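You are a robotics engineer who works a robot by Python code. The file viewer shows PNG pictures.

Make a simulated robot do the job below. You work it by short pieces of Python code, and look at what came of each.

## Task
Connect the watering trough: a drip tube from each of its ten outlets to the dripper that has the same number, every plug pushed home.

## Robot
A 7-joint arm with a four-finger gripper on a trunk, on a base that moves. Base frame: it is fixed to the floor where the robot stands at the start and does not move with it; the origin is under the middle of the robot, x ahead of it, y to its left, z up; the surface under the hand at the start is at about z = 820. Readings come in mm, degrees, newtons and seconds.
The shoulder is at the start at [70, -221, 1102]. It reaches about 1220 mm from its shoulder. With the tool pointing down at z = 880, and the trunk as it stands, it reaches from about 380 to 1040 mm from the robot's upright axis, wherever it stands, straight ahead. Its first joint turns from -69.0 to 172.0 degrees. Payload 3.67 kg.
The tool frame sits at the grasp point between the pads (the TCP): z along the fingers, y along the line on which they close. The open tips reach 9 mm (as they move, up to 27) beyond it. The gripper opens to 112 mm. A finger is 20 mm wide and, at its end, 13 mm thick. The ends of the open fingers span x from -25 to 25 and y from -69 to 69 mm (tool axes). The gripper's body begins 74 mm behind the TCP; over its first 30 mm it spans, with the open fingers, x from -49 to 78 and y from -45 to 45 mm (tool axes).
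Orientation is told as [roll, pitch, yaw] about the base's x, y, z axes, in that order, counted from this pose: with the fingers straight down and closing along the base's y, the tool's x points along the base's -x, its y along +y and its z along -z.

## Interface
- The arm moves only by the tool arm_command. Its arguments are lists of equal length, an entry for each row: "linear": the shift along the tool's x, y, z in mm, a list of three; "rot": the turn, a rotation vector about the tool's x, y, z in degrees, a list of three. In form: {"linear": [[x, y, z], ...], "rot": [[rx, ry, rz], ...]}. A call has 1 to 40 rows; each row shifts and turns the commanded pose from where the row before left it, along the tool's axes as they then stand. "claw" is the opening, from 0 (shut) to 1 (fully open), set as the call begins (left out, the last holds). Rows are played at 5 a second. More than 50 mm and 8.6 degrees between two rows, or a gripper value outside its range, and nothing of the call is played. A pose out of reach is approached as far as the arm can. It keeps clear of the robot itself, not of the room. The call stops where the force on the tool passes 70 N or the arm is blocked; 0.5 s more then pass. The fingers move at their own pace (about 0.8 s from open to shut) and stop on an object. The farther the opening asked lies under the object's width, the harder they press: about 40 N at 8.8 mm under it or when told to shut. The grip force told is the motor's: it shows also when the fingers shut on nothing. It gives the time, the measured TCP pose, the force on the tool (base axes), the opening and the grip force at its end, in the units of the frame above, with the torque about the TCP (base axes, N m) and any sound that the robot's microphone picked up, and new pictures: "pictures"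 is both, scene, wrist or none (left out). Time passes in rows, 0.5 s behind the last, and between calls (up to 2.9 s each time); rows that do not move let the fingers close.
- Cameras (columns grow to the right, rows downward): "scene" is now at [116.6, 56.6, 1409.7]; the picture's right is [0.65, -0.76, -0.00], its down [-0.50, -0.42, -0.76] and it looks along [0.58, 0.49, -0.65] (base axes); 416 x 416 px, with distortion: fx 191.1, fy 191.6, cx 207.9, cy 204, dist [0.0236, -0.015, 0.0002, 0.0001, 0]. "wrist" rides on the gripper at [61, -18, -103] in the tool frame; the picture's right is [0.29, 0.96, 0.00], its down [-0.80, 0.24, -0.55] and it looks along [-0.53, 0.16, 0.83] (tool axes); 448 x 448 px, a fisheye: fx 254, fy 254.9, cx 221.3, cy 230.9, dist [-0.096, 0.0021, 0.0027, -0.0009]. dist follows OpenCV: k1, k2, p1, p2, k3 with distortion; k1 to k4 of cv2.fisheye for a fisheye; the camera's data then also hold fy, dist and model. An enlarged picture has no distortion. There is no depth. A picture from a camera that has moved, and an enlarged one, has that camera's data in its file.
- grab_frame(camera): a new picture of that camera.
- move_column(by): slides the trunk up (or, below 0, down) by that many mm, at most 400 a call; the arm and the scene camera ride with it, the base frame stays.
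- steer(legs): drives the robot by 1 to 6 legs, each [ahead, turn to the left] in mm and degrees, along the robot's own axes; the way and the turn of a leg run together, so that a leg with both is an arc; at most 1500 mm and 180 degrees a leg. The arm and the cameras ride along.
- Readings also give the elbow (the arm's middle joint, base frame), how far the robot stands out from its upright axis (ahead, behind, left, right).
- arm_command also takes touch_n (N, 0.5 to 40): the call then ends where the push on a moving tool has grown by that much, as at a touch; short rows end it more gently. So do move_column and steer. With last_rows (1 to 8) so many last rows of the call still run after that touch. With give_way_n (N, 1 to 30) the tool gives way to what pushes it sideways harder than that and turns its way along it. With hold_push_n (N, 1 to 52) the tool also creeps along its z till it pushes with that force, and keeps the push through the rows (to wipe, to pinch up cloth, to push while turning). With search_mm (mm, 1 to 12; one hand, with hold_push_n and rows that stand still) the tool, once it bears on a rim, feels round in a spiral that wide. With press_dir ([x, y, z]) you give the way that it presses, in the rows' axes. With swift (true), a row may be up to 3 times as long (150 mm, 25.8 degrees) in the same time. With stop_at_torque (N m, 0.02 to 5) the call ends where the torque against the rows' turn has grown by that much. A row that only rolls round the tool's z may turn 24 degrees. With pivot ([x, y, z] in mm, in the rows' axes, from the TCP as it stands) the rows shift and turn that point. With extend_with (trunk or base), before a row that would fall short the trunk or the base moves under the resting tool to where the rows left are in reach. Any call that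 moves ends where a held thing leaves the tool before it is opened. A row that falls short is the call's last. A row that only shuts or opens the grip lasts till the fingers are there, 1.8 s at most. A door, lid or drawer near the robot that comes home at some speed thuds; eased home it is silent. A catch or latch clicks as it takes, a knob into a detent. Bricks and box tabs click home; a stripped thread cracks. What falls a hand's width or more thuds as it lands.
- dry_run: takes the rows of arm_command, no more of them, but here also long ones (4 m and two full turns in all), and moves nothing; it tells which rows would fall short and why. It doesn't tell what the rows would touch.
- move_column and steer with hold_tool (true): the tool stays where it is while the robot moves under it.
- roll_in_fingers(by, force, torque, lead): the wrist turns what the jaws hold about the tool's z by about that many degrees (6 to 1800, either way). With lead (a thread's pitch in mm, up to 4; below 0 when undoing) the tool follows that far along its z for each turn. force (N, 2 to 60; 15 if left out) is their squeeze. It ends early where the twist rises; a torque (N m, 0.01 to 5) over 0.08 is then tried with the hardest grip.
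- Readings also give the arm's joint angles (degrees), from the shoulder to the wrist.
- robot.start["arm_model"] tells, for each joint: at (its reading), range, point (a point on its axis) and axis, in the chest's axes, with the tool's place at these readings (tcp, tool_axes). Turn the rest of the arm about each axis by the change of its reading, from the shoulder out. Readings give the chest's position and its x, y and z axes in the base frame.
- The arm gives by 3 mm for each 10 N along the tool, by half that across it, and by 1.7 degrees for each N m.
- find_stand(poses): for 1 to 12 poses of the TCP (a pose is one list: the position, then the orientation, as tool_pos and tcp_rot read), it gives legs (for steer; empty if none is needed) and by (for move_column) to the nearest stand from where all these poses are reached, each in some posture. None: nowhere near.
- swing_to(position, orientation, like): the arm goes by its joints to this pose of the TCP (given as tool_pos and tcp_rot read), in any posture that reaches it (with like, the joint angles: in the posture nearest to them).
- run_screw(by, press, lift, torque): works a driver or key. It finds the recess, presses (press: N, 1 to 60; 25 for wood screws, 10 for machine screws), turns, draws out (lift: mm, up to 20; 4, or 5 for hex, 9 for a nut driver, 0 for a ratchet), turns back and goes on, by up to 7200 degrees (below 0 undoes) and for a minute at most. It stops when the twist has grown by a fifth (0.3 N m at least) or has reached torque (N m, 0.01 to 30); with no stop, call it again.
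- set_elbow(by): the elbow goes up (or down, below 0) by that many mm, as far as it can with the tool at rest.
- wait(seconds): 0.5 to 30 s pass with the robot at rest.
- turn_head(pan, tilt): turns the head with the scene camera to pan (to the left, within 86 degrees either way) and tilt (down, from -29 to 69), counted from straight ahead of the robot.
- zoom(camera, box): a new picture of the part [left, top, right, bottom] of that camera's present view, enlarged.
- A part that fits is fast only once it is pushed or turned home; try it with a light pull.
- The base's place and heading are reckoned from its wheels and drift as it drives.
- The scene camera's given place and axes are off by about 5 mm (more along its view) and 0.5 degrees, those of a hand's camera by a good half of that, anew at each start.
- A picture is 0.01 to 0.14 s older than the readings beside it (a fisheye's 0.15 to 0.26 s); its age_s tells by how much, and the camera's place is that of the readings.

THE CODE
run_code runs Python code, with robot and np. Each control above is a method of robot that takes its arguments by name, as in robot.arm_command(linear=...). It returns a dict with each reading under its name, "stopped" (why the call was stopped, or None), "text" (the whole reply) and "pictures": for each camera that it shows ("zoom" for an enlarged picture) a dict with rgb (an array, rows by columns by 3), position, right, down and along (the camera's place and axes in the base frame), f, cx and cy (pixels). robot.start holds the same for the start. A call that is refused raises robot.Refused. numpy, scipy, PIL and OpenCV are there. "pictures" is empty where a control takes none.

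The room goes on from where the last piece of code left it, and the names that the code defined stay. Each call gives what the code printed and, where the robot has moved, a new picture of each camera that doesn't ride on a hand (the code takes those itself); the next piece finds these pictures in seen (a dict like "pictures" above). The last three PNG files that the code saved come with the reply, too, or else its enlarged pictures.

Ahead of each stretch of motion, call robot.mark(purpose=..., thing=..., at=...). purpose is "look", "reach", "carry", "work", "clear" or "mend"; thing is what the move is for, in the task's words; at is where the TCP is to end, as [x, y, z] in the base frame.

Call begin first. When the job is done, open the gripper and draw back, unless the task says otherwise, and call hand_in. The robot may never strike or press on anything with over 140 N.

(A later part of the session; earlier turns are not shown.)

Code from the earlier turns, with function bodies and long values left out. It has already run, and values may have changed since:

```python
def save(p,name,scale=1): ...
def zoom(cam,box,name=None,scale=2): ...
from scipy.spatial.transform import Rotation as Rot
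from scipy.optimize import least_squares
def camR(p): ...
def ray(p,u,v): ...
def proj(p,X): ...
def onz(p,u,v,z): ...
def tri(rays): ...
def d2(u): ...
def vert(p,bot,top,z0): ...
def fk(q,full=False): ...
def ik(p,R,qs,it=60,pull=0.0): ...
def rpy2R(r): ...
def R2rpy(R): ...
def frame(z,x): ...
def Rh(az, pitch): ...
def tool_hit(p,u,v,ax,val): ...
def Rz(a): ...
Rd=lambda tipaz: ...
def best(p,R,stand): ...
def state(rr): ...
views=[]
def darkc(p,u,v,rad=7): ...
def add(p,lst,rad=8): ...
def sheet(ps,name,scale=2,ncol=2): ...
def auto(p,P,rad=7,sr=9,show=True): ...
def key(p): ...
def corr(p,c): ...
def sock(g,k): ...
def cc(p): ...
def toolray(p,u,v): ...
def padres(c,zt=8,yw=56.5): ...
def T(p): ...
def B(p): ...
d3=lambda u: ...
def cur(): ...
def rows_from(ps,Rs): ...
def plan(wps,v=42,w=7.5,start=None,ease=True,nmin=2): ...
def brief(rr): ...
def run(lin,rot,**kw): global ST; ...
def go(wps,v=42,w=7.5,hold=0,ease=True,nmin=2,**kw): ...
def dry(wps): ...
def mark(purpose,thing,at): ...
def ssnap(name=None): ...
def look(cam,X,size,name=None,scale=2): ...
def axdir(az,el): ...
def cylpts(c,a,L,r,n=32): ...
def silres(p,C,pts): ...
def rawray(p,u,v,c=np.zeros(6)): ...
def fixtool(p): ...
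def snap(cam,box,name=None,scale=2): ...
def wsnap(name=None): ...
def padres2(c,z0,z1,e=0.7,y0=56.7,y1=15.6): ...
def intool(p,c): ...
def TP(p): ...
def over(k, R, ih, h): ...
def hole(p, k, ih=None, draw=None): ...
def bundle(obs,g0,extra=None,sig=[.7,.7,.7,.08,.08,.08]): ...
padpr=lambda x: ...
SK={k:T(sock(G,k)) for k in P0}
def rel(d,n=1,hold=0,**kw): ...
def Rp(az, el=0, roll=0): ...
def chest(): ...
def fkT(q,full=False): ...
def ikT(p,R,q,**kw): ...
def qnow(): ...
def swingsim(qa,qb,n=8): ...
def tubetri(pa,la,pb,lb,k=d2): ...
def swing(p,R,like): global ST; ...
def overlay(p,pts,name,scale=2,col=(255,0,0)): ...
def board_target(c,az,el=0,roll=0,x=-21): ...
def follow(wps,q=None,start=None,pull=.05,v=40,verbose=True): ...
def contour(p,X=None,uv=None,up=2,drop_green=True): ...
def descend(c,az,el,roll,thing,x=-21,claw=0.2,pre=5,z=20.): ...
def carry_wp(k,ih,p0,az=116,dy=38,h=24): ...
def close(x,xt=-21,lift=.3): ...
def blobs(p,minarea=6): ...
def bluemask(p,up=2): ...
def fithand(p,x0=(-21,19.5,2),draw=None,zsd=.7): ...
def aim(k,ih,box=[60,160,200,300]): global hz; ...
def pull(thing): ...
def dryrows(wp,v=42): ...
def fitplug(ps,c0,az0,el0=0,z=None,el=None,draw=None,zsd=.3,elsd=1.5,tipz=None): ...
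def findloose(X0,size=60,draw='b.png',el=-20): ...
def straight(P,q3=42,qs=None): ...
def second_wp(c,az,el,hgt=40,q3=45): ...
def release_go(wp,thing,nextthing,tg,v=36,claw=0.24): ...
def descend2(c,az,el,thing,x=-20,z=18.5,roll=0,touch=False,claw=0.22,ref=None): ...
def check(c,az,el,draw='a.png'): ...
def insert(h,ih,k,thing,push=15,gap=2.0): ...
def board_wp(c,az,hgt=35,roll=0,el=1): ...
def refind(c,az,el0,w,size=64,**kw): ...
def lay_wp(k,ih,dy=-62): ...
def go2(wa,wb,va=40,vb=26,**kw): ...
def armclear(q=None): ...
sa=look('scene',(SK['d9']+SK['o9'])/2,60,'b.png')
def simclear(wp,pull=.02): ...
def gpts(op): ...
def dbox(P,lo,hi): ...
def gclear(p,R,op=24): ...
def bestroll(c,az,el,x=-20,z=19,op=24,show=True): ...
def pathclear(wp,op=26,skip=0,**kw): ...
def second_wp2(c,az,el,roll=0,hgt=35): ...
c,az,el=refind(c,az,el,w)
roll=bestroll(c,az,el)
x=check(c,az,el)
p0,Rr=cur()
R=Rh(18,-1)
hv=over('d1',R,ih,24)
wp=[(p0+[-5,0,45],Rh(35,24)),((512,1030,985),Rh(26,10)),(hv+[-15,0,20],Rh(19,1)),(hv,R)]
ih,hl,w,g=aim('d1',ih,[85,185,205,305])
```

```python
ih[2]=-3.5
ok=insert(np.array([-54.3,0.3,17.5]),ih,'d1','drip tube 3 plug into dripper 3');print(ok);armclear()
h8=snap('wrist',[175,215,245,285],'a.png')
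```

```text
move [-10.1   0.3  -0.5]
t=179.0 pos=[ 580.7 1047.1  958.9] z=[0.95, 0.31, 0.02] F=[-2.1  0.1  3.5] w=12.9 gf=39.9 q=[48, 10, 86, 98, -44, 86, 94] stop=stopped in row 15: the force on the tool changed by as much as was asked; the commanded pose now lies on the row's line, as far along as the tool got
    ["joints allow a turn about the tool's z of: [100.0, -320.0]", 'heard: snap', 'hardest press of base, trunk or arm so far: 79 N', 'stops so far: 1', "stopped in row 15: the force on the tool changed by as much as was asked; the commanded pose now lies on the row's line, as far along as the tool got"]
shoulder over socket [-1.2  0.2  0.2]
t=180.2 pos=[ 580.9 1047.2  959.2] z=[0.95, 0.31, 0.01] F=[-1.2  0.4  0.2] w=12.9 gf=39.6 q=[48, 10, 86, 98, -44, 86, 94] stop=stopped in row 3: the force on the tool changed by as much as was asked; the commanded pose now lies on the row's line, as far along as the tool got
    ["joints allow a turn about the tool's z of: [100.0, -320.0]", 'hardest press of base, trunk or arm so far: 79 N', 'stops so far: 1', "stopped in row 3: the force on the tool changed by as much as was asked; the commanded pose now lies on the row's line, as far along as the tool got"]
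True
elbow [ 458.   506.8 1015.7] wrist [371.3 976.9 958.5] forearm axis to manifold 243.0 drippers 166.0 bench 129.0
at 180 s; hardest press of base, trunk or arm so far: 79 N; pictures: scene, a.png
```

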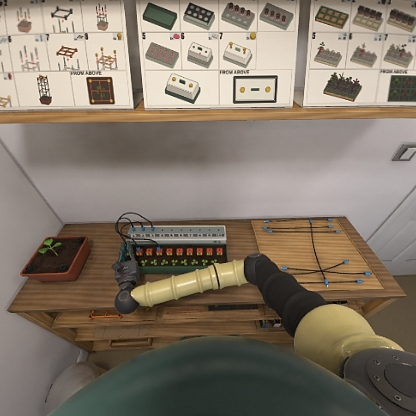

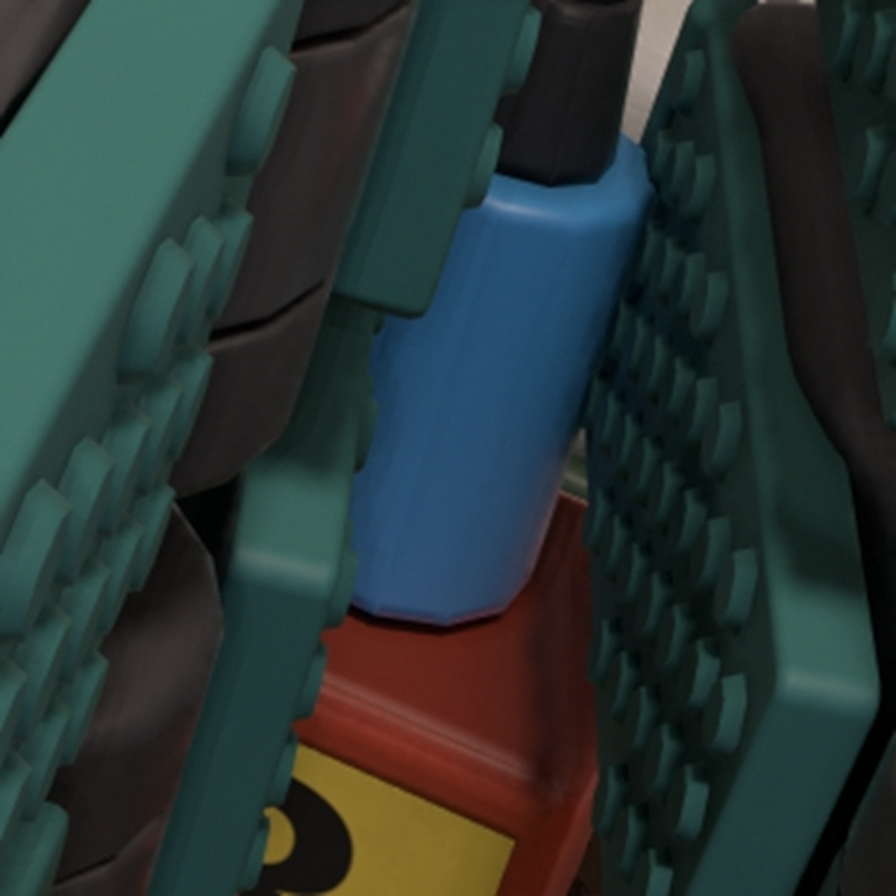

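```python
g=snap('scene',[250,200,390,300],'a.png',3)
for uv,a in blobs(g,12): print(uv,a,T(onz(cc(g),*uv,835.5)))
old=[p for p in views if p['cam']=='scene'][-1]
sN=ssnap();
def shelf_ray(p,u,v): return ray(cc(p),u,v)
o,d=shelf_ray(sN,208,121.5);o,d=T(o),T(d)
o2=T(np.array(sa['position']));pz=dict(sN);pz['position']=sa['position'];pz['right'],pz['down'],pz['along']=sa['right'],sa['down'],sa['along'];o2,d_=shelf_ray(pz,208,47.5);o2,d_=T(o2),T(d_)
t=np.linalg.solve(np.array([[d[0],-d_[0]],[d[2],-d_[2]]]),(o2-o)[[0,2]]);print('shelf lower front edge',o+d*t[0])
cX=np.array([493,167,840.]);c,az,el=fitplug([look('scene',cX,26)],cX,170,0,z=840.5,zsd=1,el=0,elsd=4,draw='b.png')
```

```text
[237.2 117.6] 75.75 [874.9 -28.8 835.5]
[179.4 122.4] 63.75 [861.9  91.3 835.5]
[ 51.1 122.5] 67.0 [861.5 344.5 835.5]
[238.1 138.4] 72.5 [820.3  -4.9 835.5]
[ 43.9 142.2] 75.25 [810.7 369.7 835.5]
[ 59.9 152.6] 76.25 [785.1 345.4 835.5]
[259.7 152.5] 77.0 [785.7 -29.3 835.5]
[283.7 242. ] 99.75 [598.   24.7 835.5]
[102.4 261.6] 114.75 [563.  330.8 835.5]
[347.9 276.9] 129.75 [537.4 -43.2 835.5]
[225.3 302.5] 154.0 [496.3 165.9 835.5]
[324.1 300.1] 131.0 [500.   15.5 835.5]
shelf lower front edge [ 644.1  692.3 1480.8]
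plug [492.5 169.1 840.6] az,el [173.2  -0.3] off [-0.1  0.3  1.3] med [0.21]
at 180 s; hardest press of base, trunk or arm so far: 79 N; pictures: a.png, b.png
```

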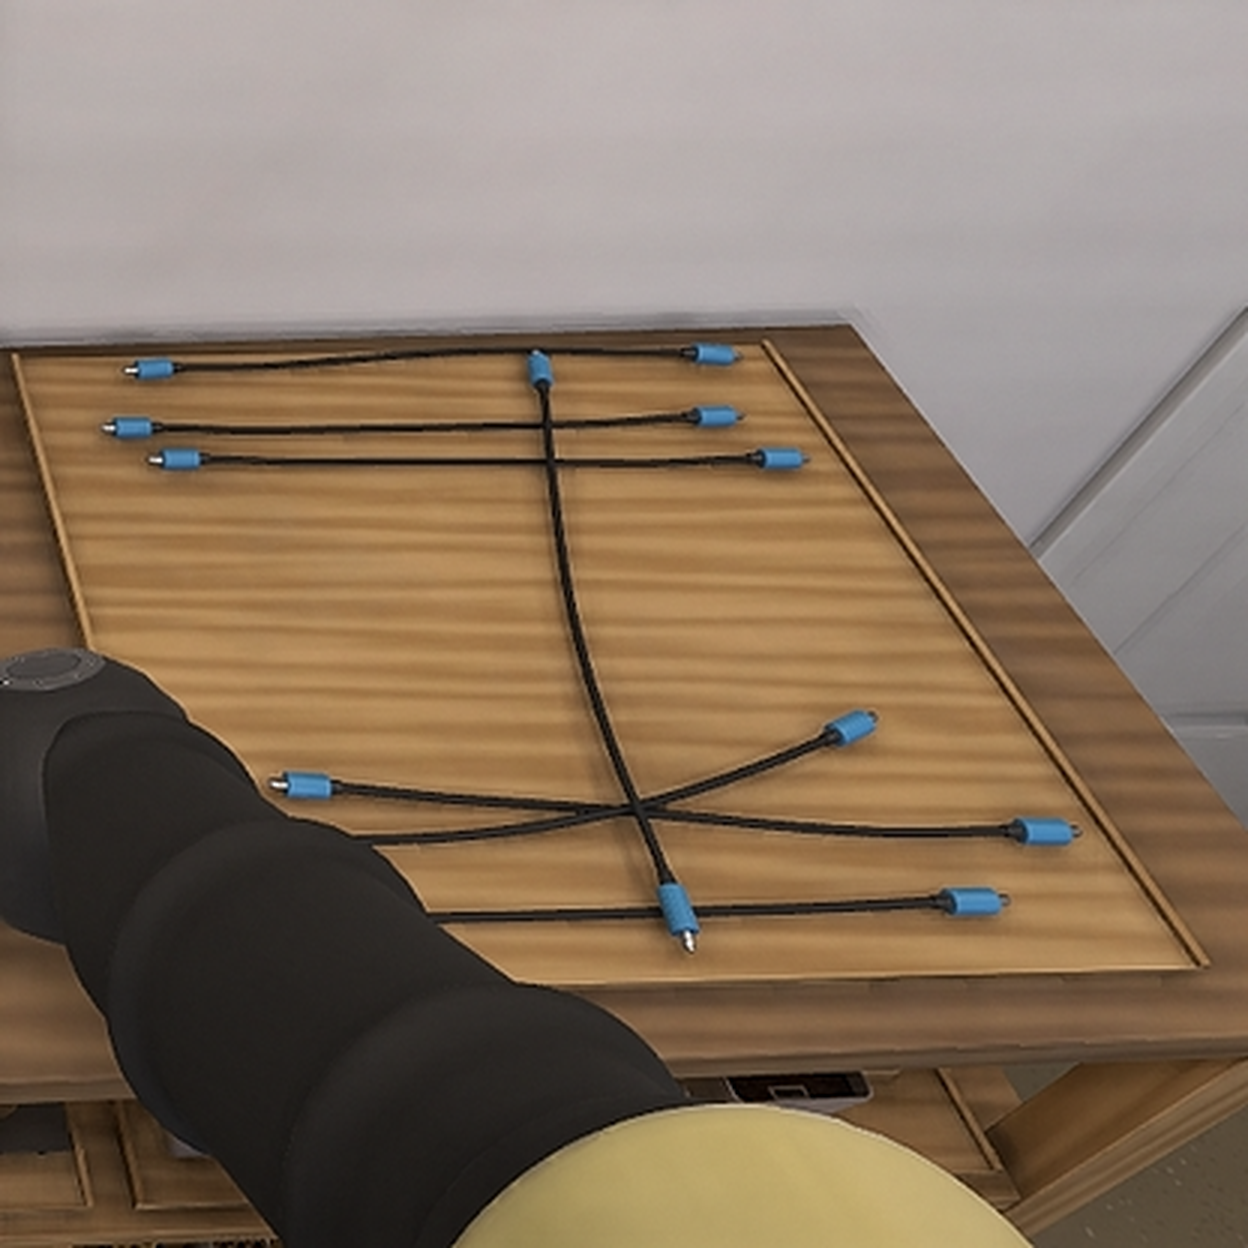

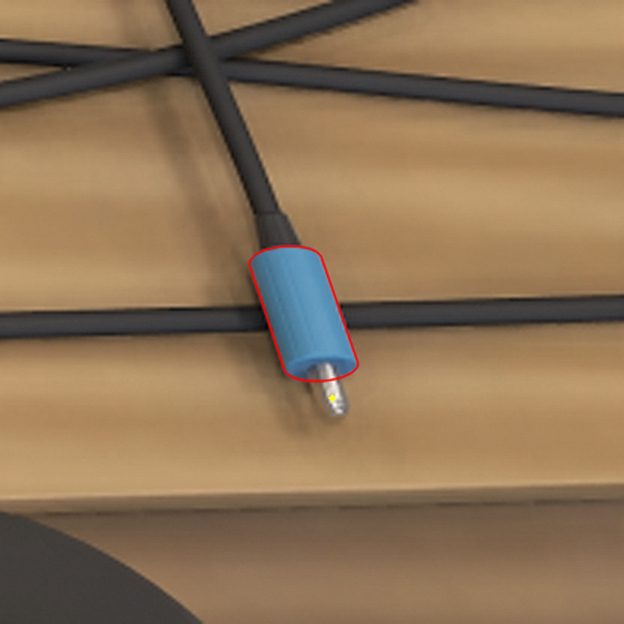

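```python
p0,Rr,R,tg,hv,xa,a0=board_wp(c,az,el=2)
wp=[(p0-Rr[:,2]*22+[0,0,5],Rr),(p0+[-75,-35,35],Rh(18,18)),((500,650,1000),Rh(5,65)),(hv+[0,70,55],Rh(xa,88)),(hv,R)]
simclear(wp);pathclear(wp,skip=4);dryrows(wp)
release_go(wp,'drip tube 3 plug in dripper 3','drip tube 4, outlet plug',tg,v=44);armclear()
```

```text
[ 47.  10.  86. 101. -45.  87.  93.] 0 elbow [ 451.7  503.1 1008.6] wrist [351.5 971.7 961.5] forearm axis to manifold 250.0 drippers 172.0 bench 132.0
[ 43.  12.  94. 116. -24.  96.  79.] 0 elbow [435.5 483.3 991.3] wrist [ 307.6  940.  1074. ] forearm axis to manifold 273.0 drippers 199.0 bench 161.0
[ 40.  21. 104. 128.  -6. 104.  76.] 0 elbow [423.2 394.  989.2] wrist [ 333.2  843.4 1136.7] forearm axis to manifold 306.0 drippers 236.0 bench 159.0
[ 38.  34. 112. 137.  13. 106.  78.] 0 elbow [ 410.7  283.8 1019.8] wrist [ 366.4  737.5 1174.5] forearm axis to manifold 341.0 drippers 282.0 bench 190.0
[ 39.  50. 119. 141.  35. 102.  81.] 0 elbow [ 386.8  161.4 1096.4] wrist [ 408.9  630.6 1201.7] forearm axis to manifold 366.0 drippers 322.0 bench 266.0
[ 40.  69. 118. 142.  48.  87.  79.] 0 elbow [ 319.6   45.4 1213.3] wrist [ 435.9  512.5 1205.8] forearm axis to manifold 368.0 drippers 335.0 bench 376.0
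[ 43.  85. 114. 137.  60.  72.  70.] 0 elbow [ 239.4  -13.2 1320. ] wrist [ 466.5  393.7 1199. ] forearm axis to manifold 394.0 drippers 374.0 bench 369.0
[ 45.  95. 108. 128.  71.  64.  56.] 0 elbow [ 182.9  -30.8 1378.1] wrist [ 497.9  274.8 1180.3] forearm axis to manifold 447.0 drippers 438.0 bench 350.0
[ 46.  96. 101. 116.  79.  59.  42.] 0 elbow [ 171.7  -33.  1383.3] wrist [ 520.8  174.6 1124.8] forearm axis to manifold 496.0 drippers 492.0 bench 295.0
[ 46.  96.  99. 115.  80.  59.  41.] 0 elbow [ 172.8  -32.8 1380.7] wrist [ 522.8  165.5 1116.2] forearm axis to manifold 501.0 drippers 497.0 bench 286.0
path clearance bench,trough,drippers [48.5 55.2 11.1] [79  0  0] 80
27 every row is in reach
t=180.8 pos=[ 582.2 1046.2  960.7] z=[0.95, 0.3, 0.01] F=[-0.8  0.1  0.9] w=27.0 gf=0.0 q=[48, 10, 86, 98, -44, 86, 94] stop=None
    ['mean force: [-0.78, 0.37, 0.08]', "joints allow a turn about the tool's z of: [100.0, -320.0]", 'hardest press of base, trunk or arm so far: 79 N', 'stops so far: 1']
t=187.0 pos=[515.6 167.9 897.1] z=[-0.03, 0.0, -1.0] F=[-0.8  0.1 -0.4] w=27.0 gf=0.0 q=[35, 96, 110, 115, 80, 58, 42] stop=None
    ["joints allow a turn about the tool's z of: [130.0, -210.0]", 'hardest press of base, trunk or arm so far: 79 N', 'stops so far: 1']
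elbow [ 178.7  -35.5 1386.4] wrist [ 522.8  167.9 1118. ] forearm axis to manifold 499.0 drippers 495.0 bench 288.0
at 187 s; hardest press of base, trunk or arm so far: 79 N; pictures: scene
```

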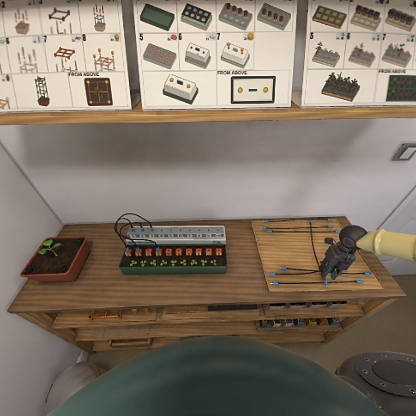

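```python
w=wsnap();g=snap('scene',[100,195,200,295]);sheet([w,g],'b.png');c,az,el=refind(c,az,0,w,z=840.7,zsd=1,el=-1,elsd=4)
```

```text
plug [492.4 171.1 840.7] az,el [175.9  -3.7] off [-0.  0.  0.] med [0.34]
in tool [-23.    0.1  56.8] tcp [517.2 168.3 896.7]
at 187 s; hardest press of base, trunk or arm so far: 79 N; pictures: b.png, a.png
```

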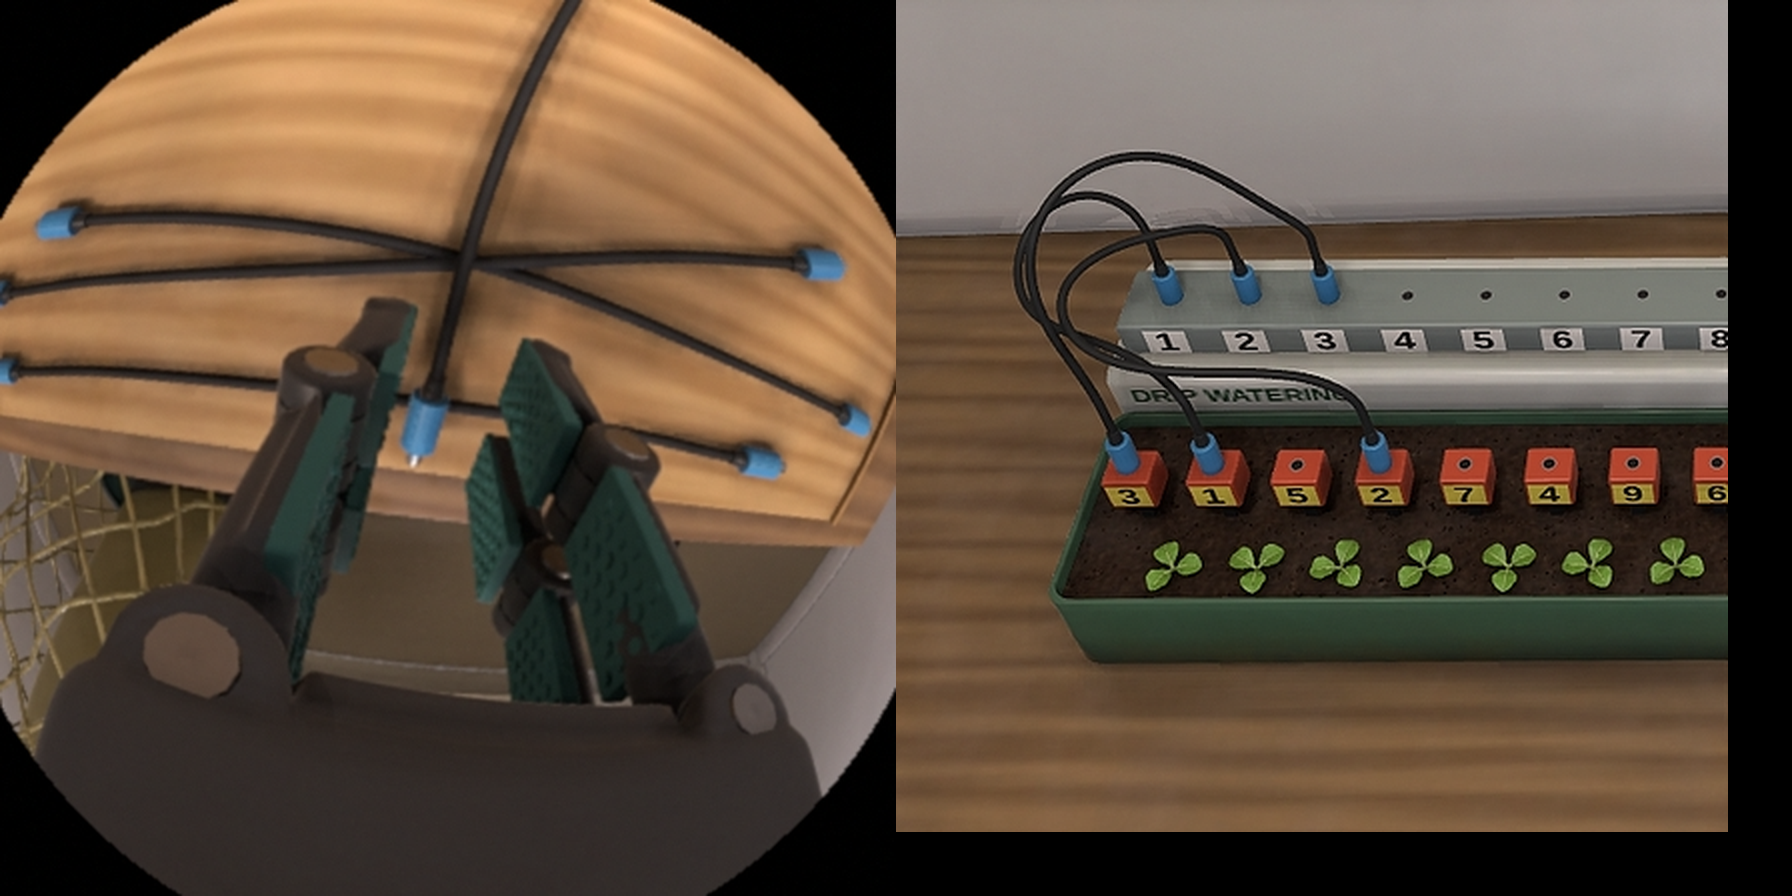

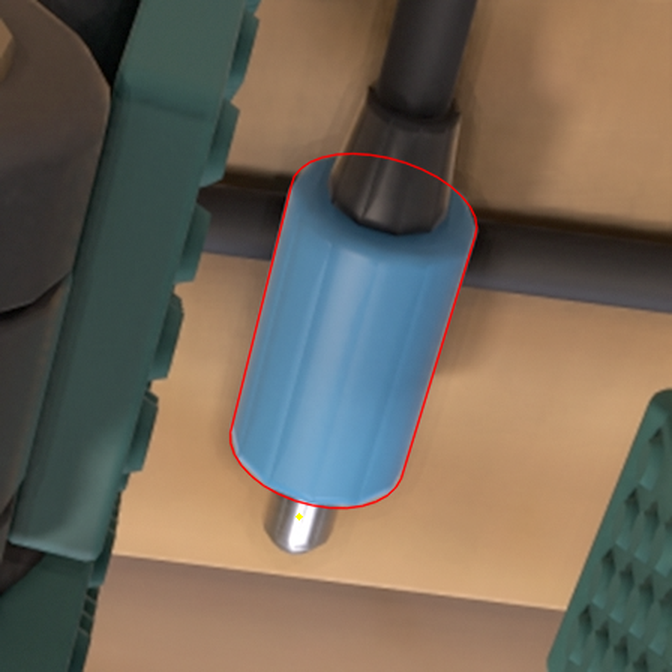

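```python
descend2(c,az,el+4,'drip tube 4, outlet plug',x=-21,z=20,touch=True,ref=TP(w))
```

```text
t=188.1 pos=[512.6 167.  865.2] z=[-0.01, 0.0, -1.0] F=[ 0.7 -0.9  1.1] w=24.5 gf=0.0 q=[34, 95, 108, 114, 77, 54, 41] stop=None
    ["joints allow a turn about the tool's z of: [130.0, -210.0]", 'hardest press of base, trunk or arm so far: 79 N', 'stops so far: 1']
t=189.5 pos=[512.2 168.7 859.3] z=[-0.01, 0.0, -1.0] F=[0.3 1.1 0.5] w=24.5 gf=0.1 q=[34, 94, 107, 114, 76, 54, 40] stop=stopped in row 3: the force on the tool changed by as much as was asked; the commanded pose now lies on the row's line, as far along as the tool got
    ["joints allow a turn about the tool's z of: [130.0, -210.0]", 'hardest press of base, trunk or arm so far: 79 N', 'stops so far: 1', "stopped in row 3: the force on the tool changed by as much as was asked; the commanded pose now lies on the row's line, as far along as the tool got"]
at 190 s; hardest press of base, trunk or arm so far: 79 N; pictures: scene
```

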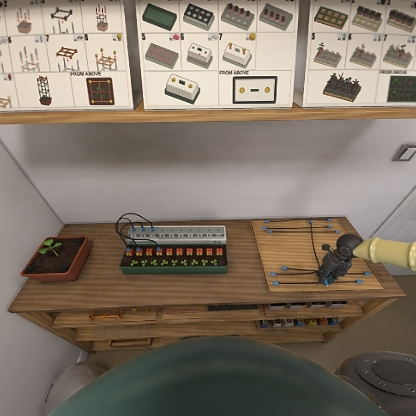

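```python
x=check(c,az,el)
```

```text
plug [490.  167.  834.4] az,el [174.4   0.2] off [-0. -0.  0.] med [0.43]
in tool [-23.2   3.3  25. ] pitch 0.2 yaw -1.4 tcp [513.6 168.4 859.3]
at 190 s; hardest press of base, trunk or arm so far: 79 N; pictures: a.png
```

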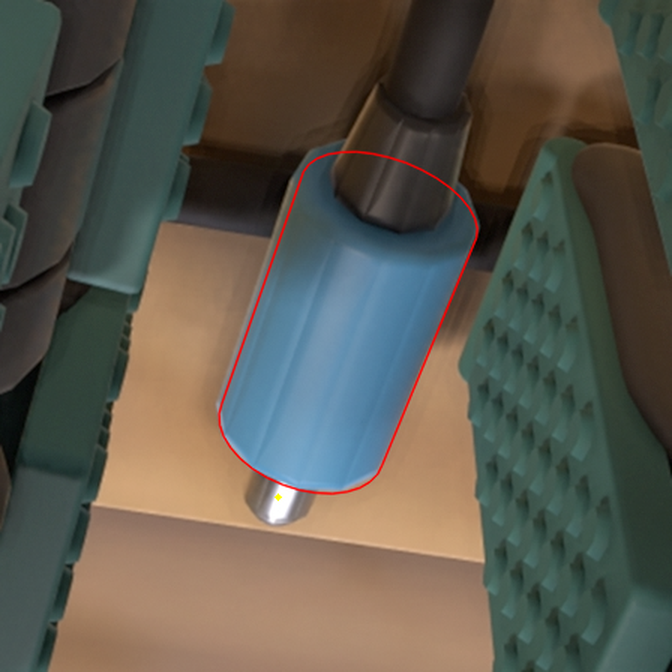

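```python
def check(c,az,el,draw='a.png',zt=None):
    h=snap('wrist',[175,200,255,280]);tp,tR=TP(h)
    kw={} if zt is None else dict(z=(tp+tR@np.array([-20,0,zt]))[2],zsd=.15)
    c,az,el=fitplug([h],c,az,el,draw=draw,**kw);a=tR.T@axdir(az,el)
    x=intool(h,c);pit=np.degrees(np.arcsin(a[2]));print('in tool',x,'pitch',pit.round(1),'yaw',np.degrees(np.arcsin(a[1])).round(1),'tcp',tp);return np.r_[x,pit]
x=check(c,az,el,zt=19.3)
```

```text
plug [493.9 167.9 840.1] az,el [176.9  -9.9] off [-0.   0.  -0.3] med [0.67]
in tool [-19.4   2.1  19.3] pitch 10.3 yaw 1.1 tcp [513.6 168.4 859.3]
at 190 s; hardest press of base, trunk or arm so far: 79 N; pictures: a.png
```

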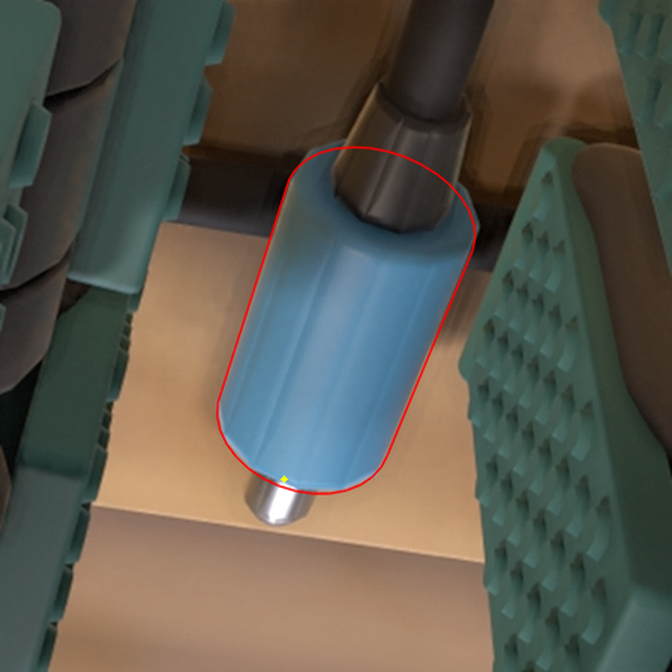

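```python
def close(x,xt=-20.5,lift=.3):
    d=np.array([x[0]-xt,x[1],-lift])
    if np.linalg.norm(d)>1.2: run([d.tolist()],[[0,0,0]])
    run([[0,0,0]]*2,[[0,0,0]]*2,claw=0.0)
close(x,lift=.7)
ih=np.array([-20.5,20,6.5]);p0,Rr=cur();a,b=lay_wp('o4',ih)
mark('carry','drip tube 4 to outlet 4',over('o4',b[-1][1],ih,0))
wp=[(p0+[3,0,35],None),((560,160,1010),Rh(5,78)),((635,175,1150),Rh(25,60)),((625,300,1215),Rh(55,40)),((520,600,1190),Rh(98,15))]+a
dryrows(wp+b);go(wp,v=42);armclear()
```

```text
t=190.6 pos=[513.5 165.9 859.8] z=[-0.01, 0.0, -1.0] F=[-0.1  1.3  2. ] w=24.5 gf=0.1 q=[34, 94, 107, 113, 77, 54, 40] stop=None
    ["joints allow a turn about the tool's z of: [130.0, -210.0]", 'hardest press of base, trunk or arm so far: 79 N', 'stops so far: 1']
t=191.6 pos=[513.6 164.6 858.1] z=[-0.01, 0.0, -1.0] F=[ 0.8 -0.3  2.5] w=12.6 gf=40.2 q=[34, 94, 107, 113, 76, 54, 40] stop=None
    ['mean force: [-0.25, 0.47, 1.5]', "joints allow a turn about the tool's z of: [130.0, -210.0]", 'hardest press of base, trunk or arm so far: 79 N', 'stops so far: 1']
35 every row is in reach
t=197.7 pos=[ 523.6  855.6 1114.7] z=[-0.43, 0.89, -0.12] F=[-0.  -0.1 -0.2] w=12.6 gf=39.9 q=[58, 46, 104, 112, 147, 41, -84] stop=None
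    ["joints allow a turn about the tool's z of: [270.0, -110.0]", 'hardest press of base, trunk or arm so far: 79 N', 'stops so far: 1']
elbow [ 466.6  201.  1167. ] wrist [ 619.9  656.5 1139.6] forearm axis to manifold 202.0 drippers 214.0 bench 310.0
at 198 s; hardest press of base, trunk or arm so far: 79 N; pictures: scene
```

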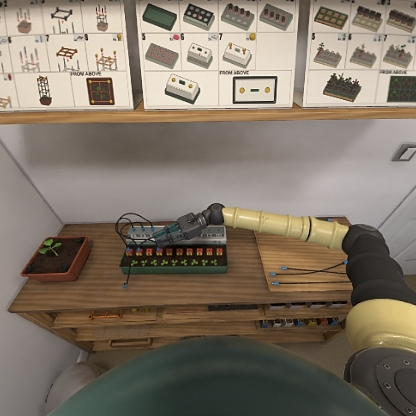

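```python
def predict(p,R,q5=143):
    def f(x):
        q=np.r_[x[:4],q5,x[4:]];pp,RR=fkT(q);return np.r_[pp-p,300*Rot.from_matrix(RR@R.T).as_rotvec()]
    q=qnow();x=least_squares(f,np.r_[q[:4],q[5:]]).x;q=np.r_[x[:4],q5,x[4:]];print(q.round(),end=' ');armclear(q)
predict(over('o4',b[-1][1],ih,-2),b[-1][1])
w=wsnap();g=snap('scene',[90,180,230,320]);sheet([w,g],'b.png');hh=snap('wrist',[185,210,245,270]);ih=fithand(hh,x0=tuple(ih[:3]),draw='a.png')
print([(T(onz(cc(g),*uv,840)),a_) for uv,a_ in blobs(g,30)])
```

```text
[ 51.  28. 114.  72. 143.  64. -95.] elbow [ 488.3  349.3 1079.4] wrist [ 807.1  701.6 1001.9] forearm axis to manifold 73.0 drippers 137.0 bench 172.0
in hand x,z,pitch,y [-21.4  20.    6.5  -0.1] med 0.52 72
[(array([ 799.1, 1112.6,  840. ]), np.float64(107.5)), (array([ 799.6, 1059.5,  840. ]), np.float64(105.75)), (array([ 799.3, 1005.8,  840. ]), np.float64(99.5)), (array([ 667.2, 1102.4,  840. ]), np.float64(109.25)), (array([ 666. , 1049.4,  840. ]), np.float64(100.0)), (array([665.4, 946.1, 840. ]), np.float64(80.25)), (array([479.3, 972.8, 840. ]), np.float64(91.0))]
at 201 s; hardest press of base, trunk or arm so far: 79 N; pictures: b.png, a.png
```

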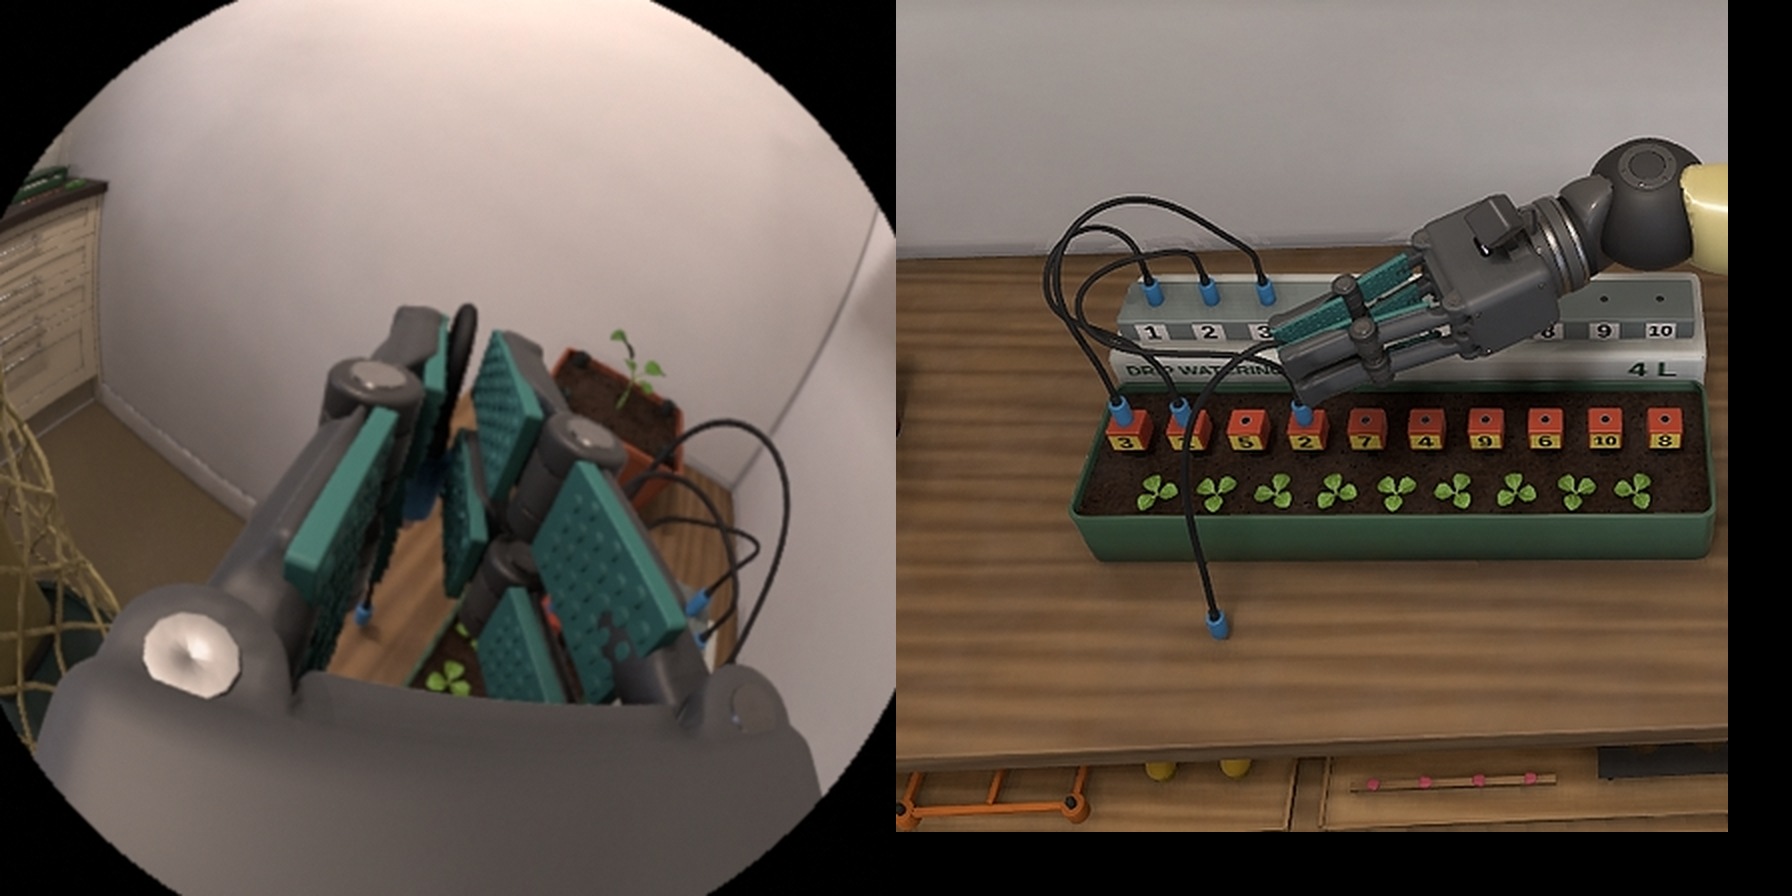

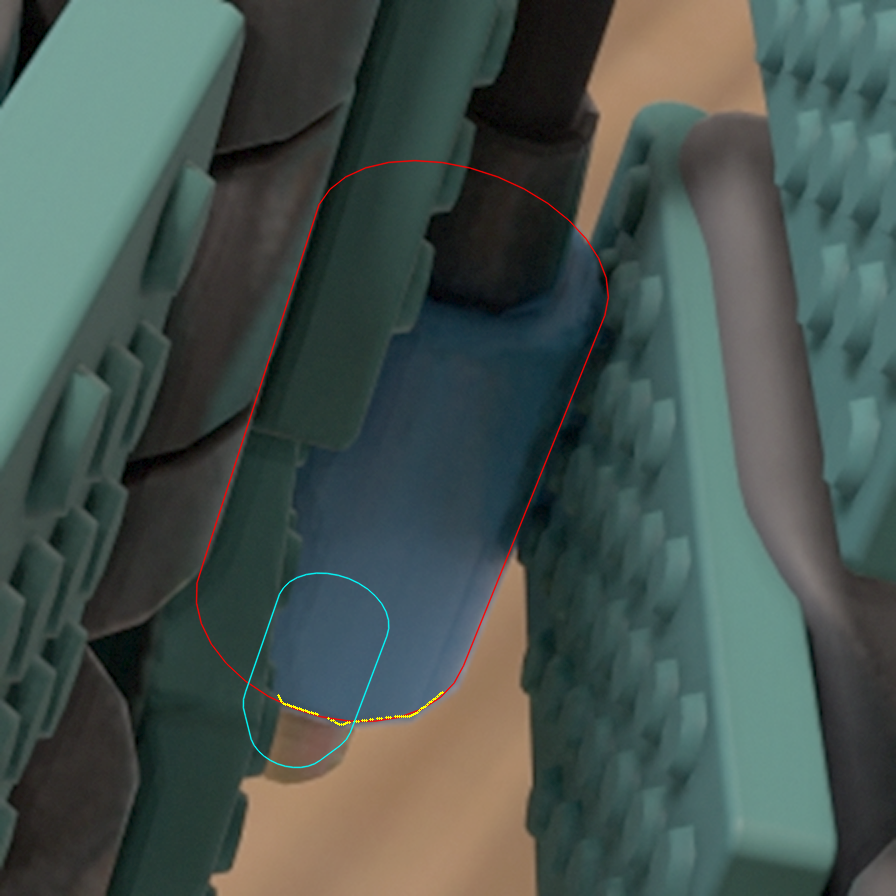

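```python
def lay_wp(k,ih,dy=-66):
    Ro=Rh(116,ih[2]);Y=SK[k][1];hvo=over(k,Ro,ih,24)-Ro[:,1]*2.0
    return [((522,Y+dy-70,1124),Rh(114,ih[2])),((524,Y+dy,1116),Ro)],[((570,Y+dy+16,1090),Ro),((655,Y-28,1056),Ro),(hvo+[-8,-2,18],Ro),(hvo,Ro)]
a,b=lay_wp('o4',ih);go(b,v=26);armclear()
```

```text
t=203.9 pos=[ 708.7  898.6 1005.3] z=[-0.44, 0.89, -0.11] F=[-0.3 -0.6 -0.1] w=12.6 gf=39.5 q=[53, 29, 112, 75, 145, 62, -93] stop=None
    ["joints allow a turn about the tool's z of: [270.0, -90.0]", 'hardest press of base, trunk or arm so far: 79 N', 'stops so far: 1']
elbow [ 494.8  337.2 1097.5] wrist [ 804.   700.1 1030.7] forearm axis to manifold 98.0 drippers 158.0 bench 201.0
at 204 s; hardest press of base, trunk or arm so far: 79 N; pictures: scene
```

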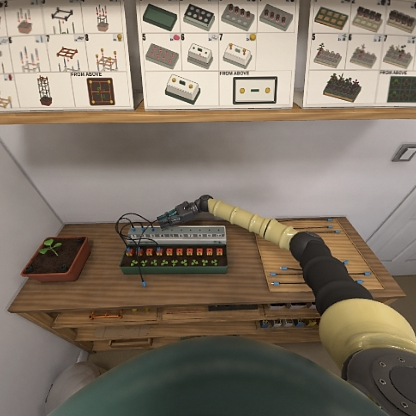

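```python
ih,hl,w,g=aim('o4',ih,[95,180,235,320])
```

```text
in hand x,z,pitch,y [-21.4  20.    6.6  -0.1] med 0.53 70
hole o4 off [-0.69, -0.77] r 3.6 n 39 score 1571 in tool [-57.3   0.6  24.5]
at 204 s; hardest press of base, trunk or arm so far: 79 N; pictures: a.png, c.png
```

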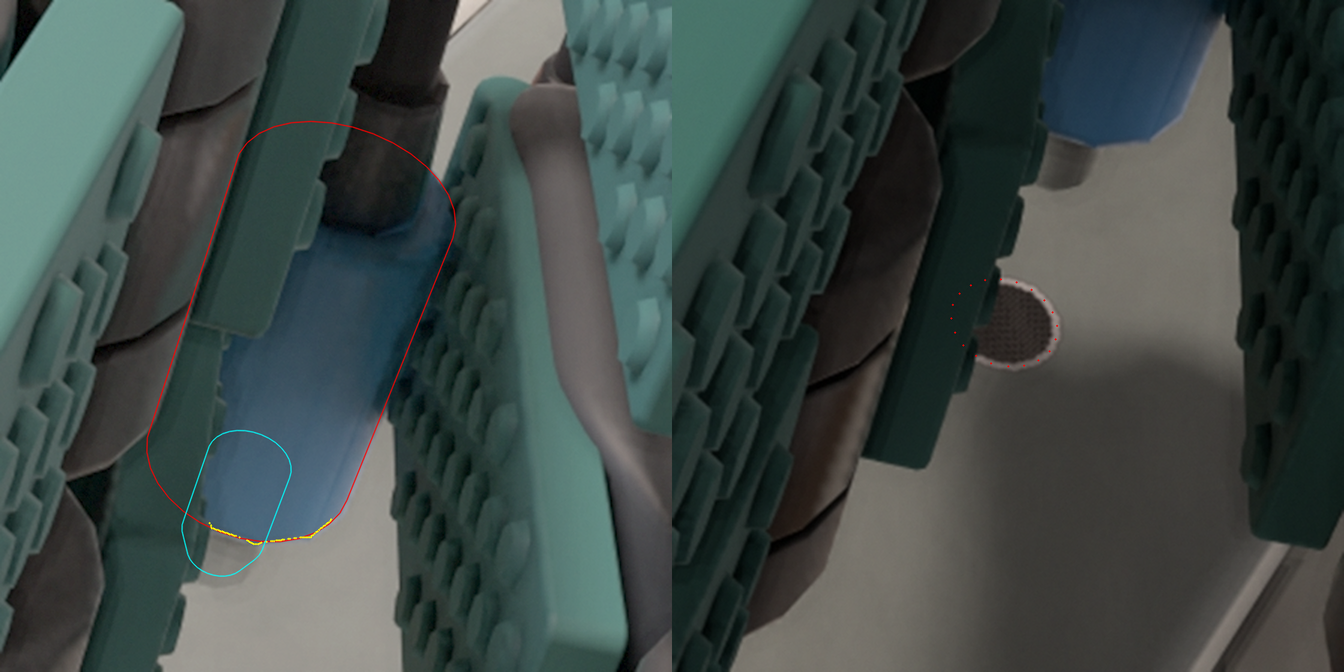

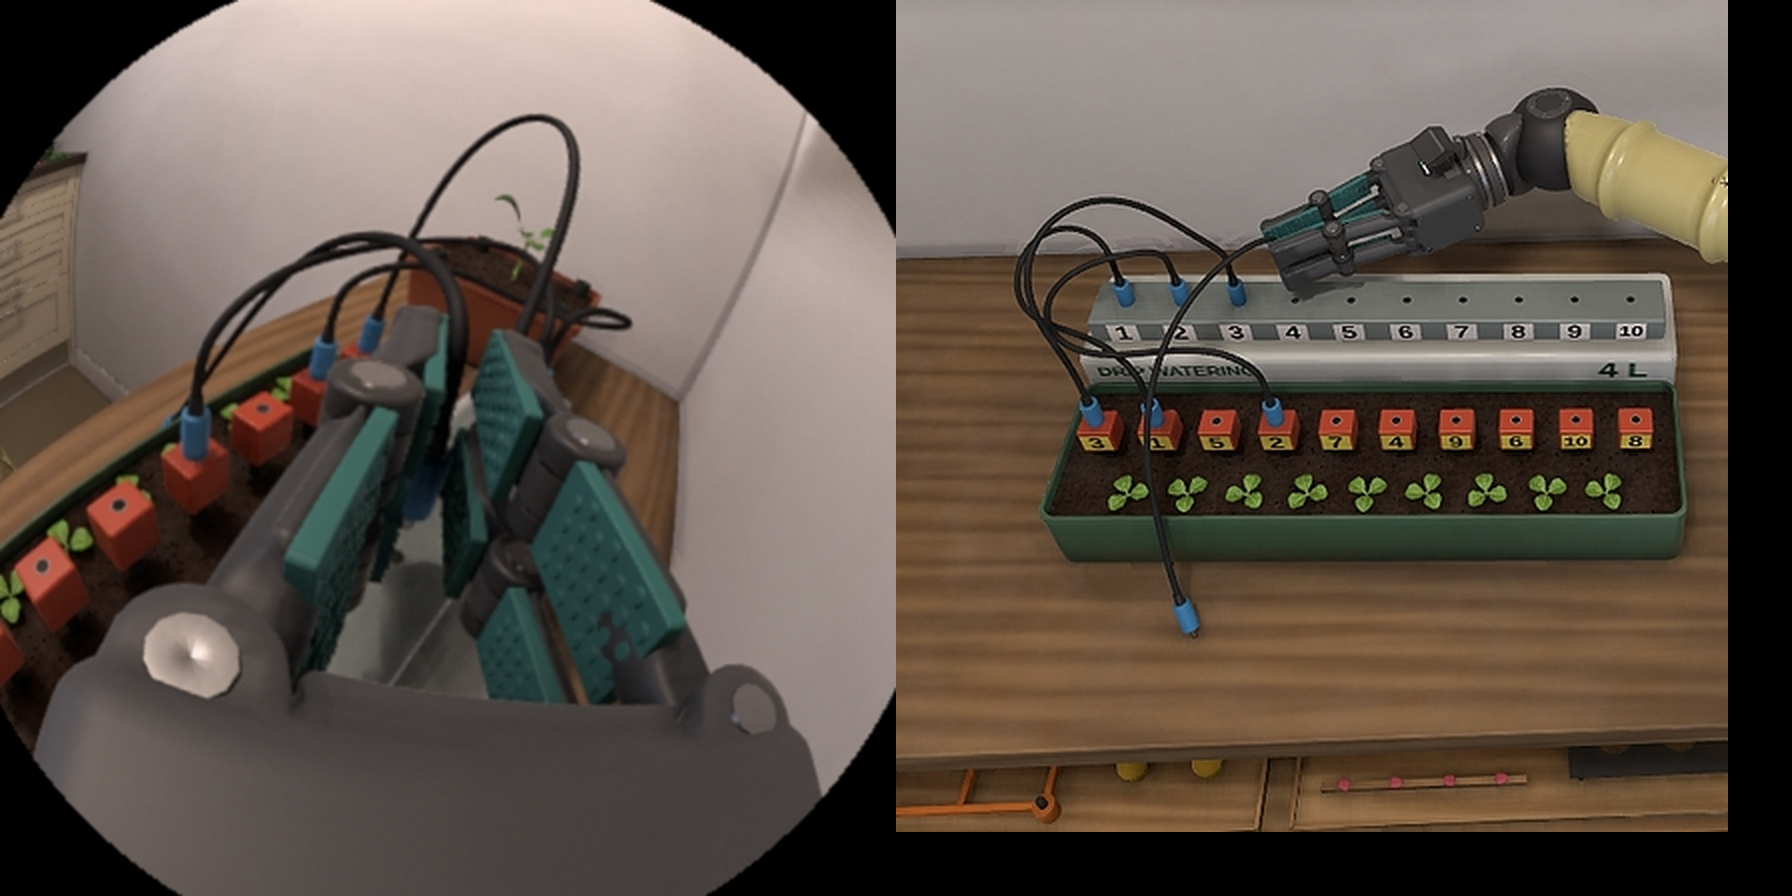

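```python
def brief(rr):
    p,R=cur();print(f"t={rr['t']} pos={p} F={T(rr['ft_force'])} w={rr['grip_width']} q={np.round(rr['joint angles']).astype(int).tolist()} stop={(rr['stopped'] or '')[:62]}")
    known=('t:','tool_pos','tcp_rot','ft_force','ft_torque','grip_width','gripper_force','joint angles','elbow','trunk travel','robot x','stands out','chest','head pan','joints allow','stopped in','hardest press of base, trunk or arm so far: 79 N','stops so far: 1')
    ex=[l for l in rr['text'].split('\n') if not l.startswith(known)]
    if ex: print('   ',ex)
ih[2]=6
ok=insert(hl,ih,'o4','drip tube 4 plug into outlet 4');print(ok);armclear()
h8=snap('wrist',[175,215,245,285],'a.png',1.2)
c,az,el=findloose(np.array([480,975,828.]),el=-50)
```

```text
move [-14.5   0.7   2.2]
t=207.8 pos=[708.6 899.4 979.9] F=[-0.1 -1.7  0.8] w=12.6 q=[52, 28, 112, 73, 144, 63, -95] stop=stopped in row 17: the force on the tool changed by as much as
    ['heard: snap']
shoulder over socket [-1.9 -0.1 -0. ]
t=209.2 pos=[708.6 899.4 980. ] F=[-1.5  0.7 -1. ] w=12.6 q=[52, 28, 112, 73, 144, 63, -95] stop=stopped in row 3: the force on the tool changed by as much as 
True
elbow [ 490.7  344.8 1087.2] wrist [ 805.6  699.8 1005.8] forearm axis to manifold 77.0 drippers 141.0 bench 176.0
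plug [482.5 981.1 836.3] az,el [215.7 -60.3] off [0.1 0.1 1.5] med [0.12]
at 209 s; hardest press of base, trunk or arm so far: 79 N; pictures: scene, a.png, b.png
```

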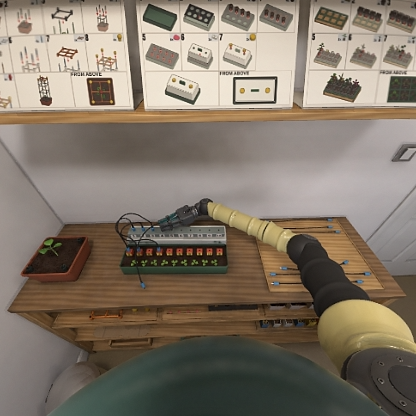

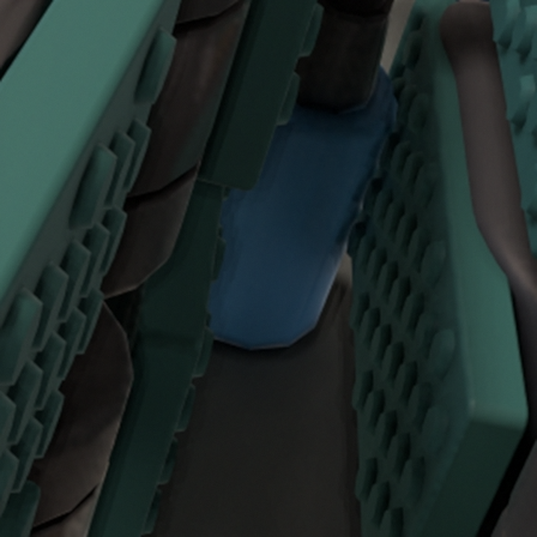

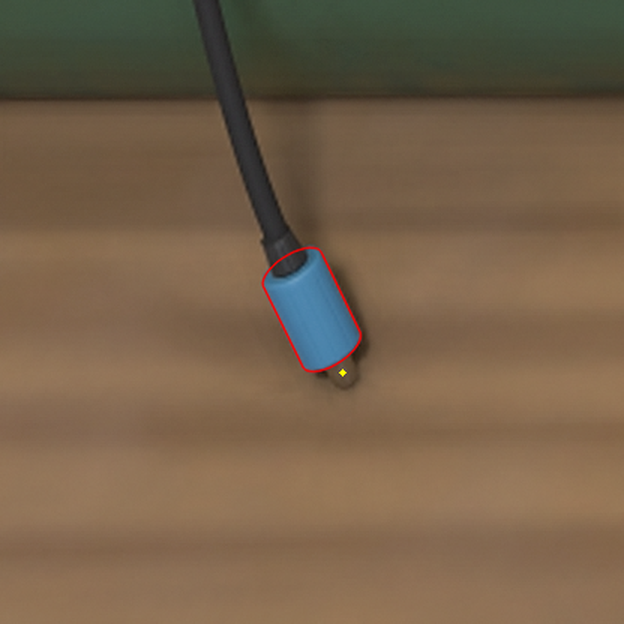

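```python
def to_second(n,c,az,el):
    global roll
    roll=bestroll(c+[0,0,2],az,el,show=False);wp,tg=second_wp2(c+[0,0,2],az,el,roll);cl=pathclear(wp);print('roll',roll,gclear(tg,wp[-1][1]))
    ps,Rs=plan(wp);lin,rot=rows_from(ps,Rs);t=robot.dry_run(linear=lin,rot=rot)['text'];assert t.startswith('every') and cl.min()>5,t
    release_go(wp,f'drip tube {n} plug in outlet {n}',f'drip tube {n}, dripper plug',tg);armclear()
to_second(4,c,az,el)
```

```text
path clearance bench,trough,drippers [28.6 44.7 59.1] [48 48  0] 49
roll 0 [11.3 20.5 65.5]
t=209.8 pos=[709.7 899.5 980.9] F=[-0.4  0.2 -0.5] w=26.4 q=[52, 28, 112, 73, 144, 63, -95] stop=
    ['mean force: [-0.14, -0.47, -0.35]']
t=213.8 pos=[450.5 959.3 881.8] F=[-0.7 -0.  -1. ] w=26.4 q=[43, 22, 85, 119, -18, 77, 80] stop=
elbow [ 432.8  384.5 1003.6] wrist [293.7 845.2 991.9] forearm axis to manifold 305.0 drippers 227.0 bench 162.0
at 214 s; hardest press of base, trunk or arm so far: 79 N; pictures: scene
```

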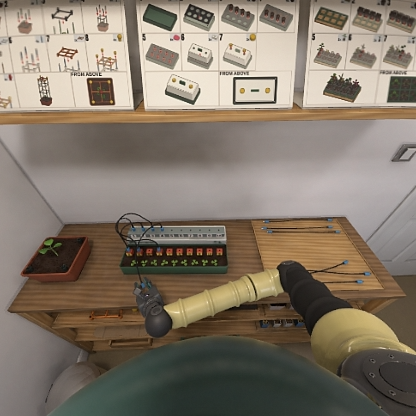

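```python
w=wsnap();g=snap('scene',[95,180,235,320]);sheet([w,g],'b.png',1.6);c,az,el=refind(c,az,el,w);roll=bestroll(c,az,el,show=False);print(roll)
```

```text
plug [479.9 979.5 837.7] az,el [216.4 -60.1] off [ 0.  -0.  -0.6] med [0.32]
in tool [-20.8   1.   52.2] tcp [450.8 959.9 881.5]
0
at 214 s; hardest press of base, trunk or arm so far: 79 N; pictures: b.png, a.png
```

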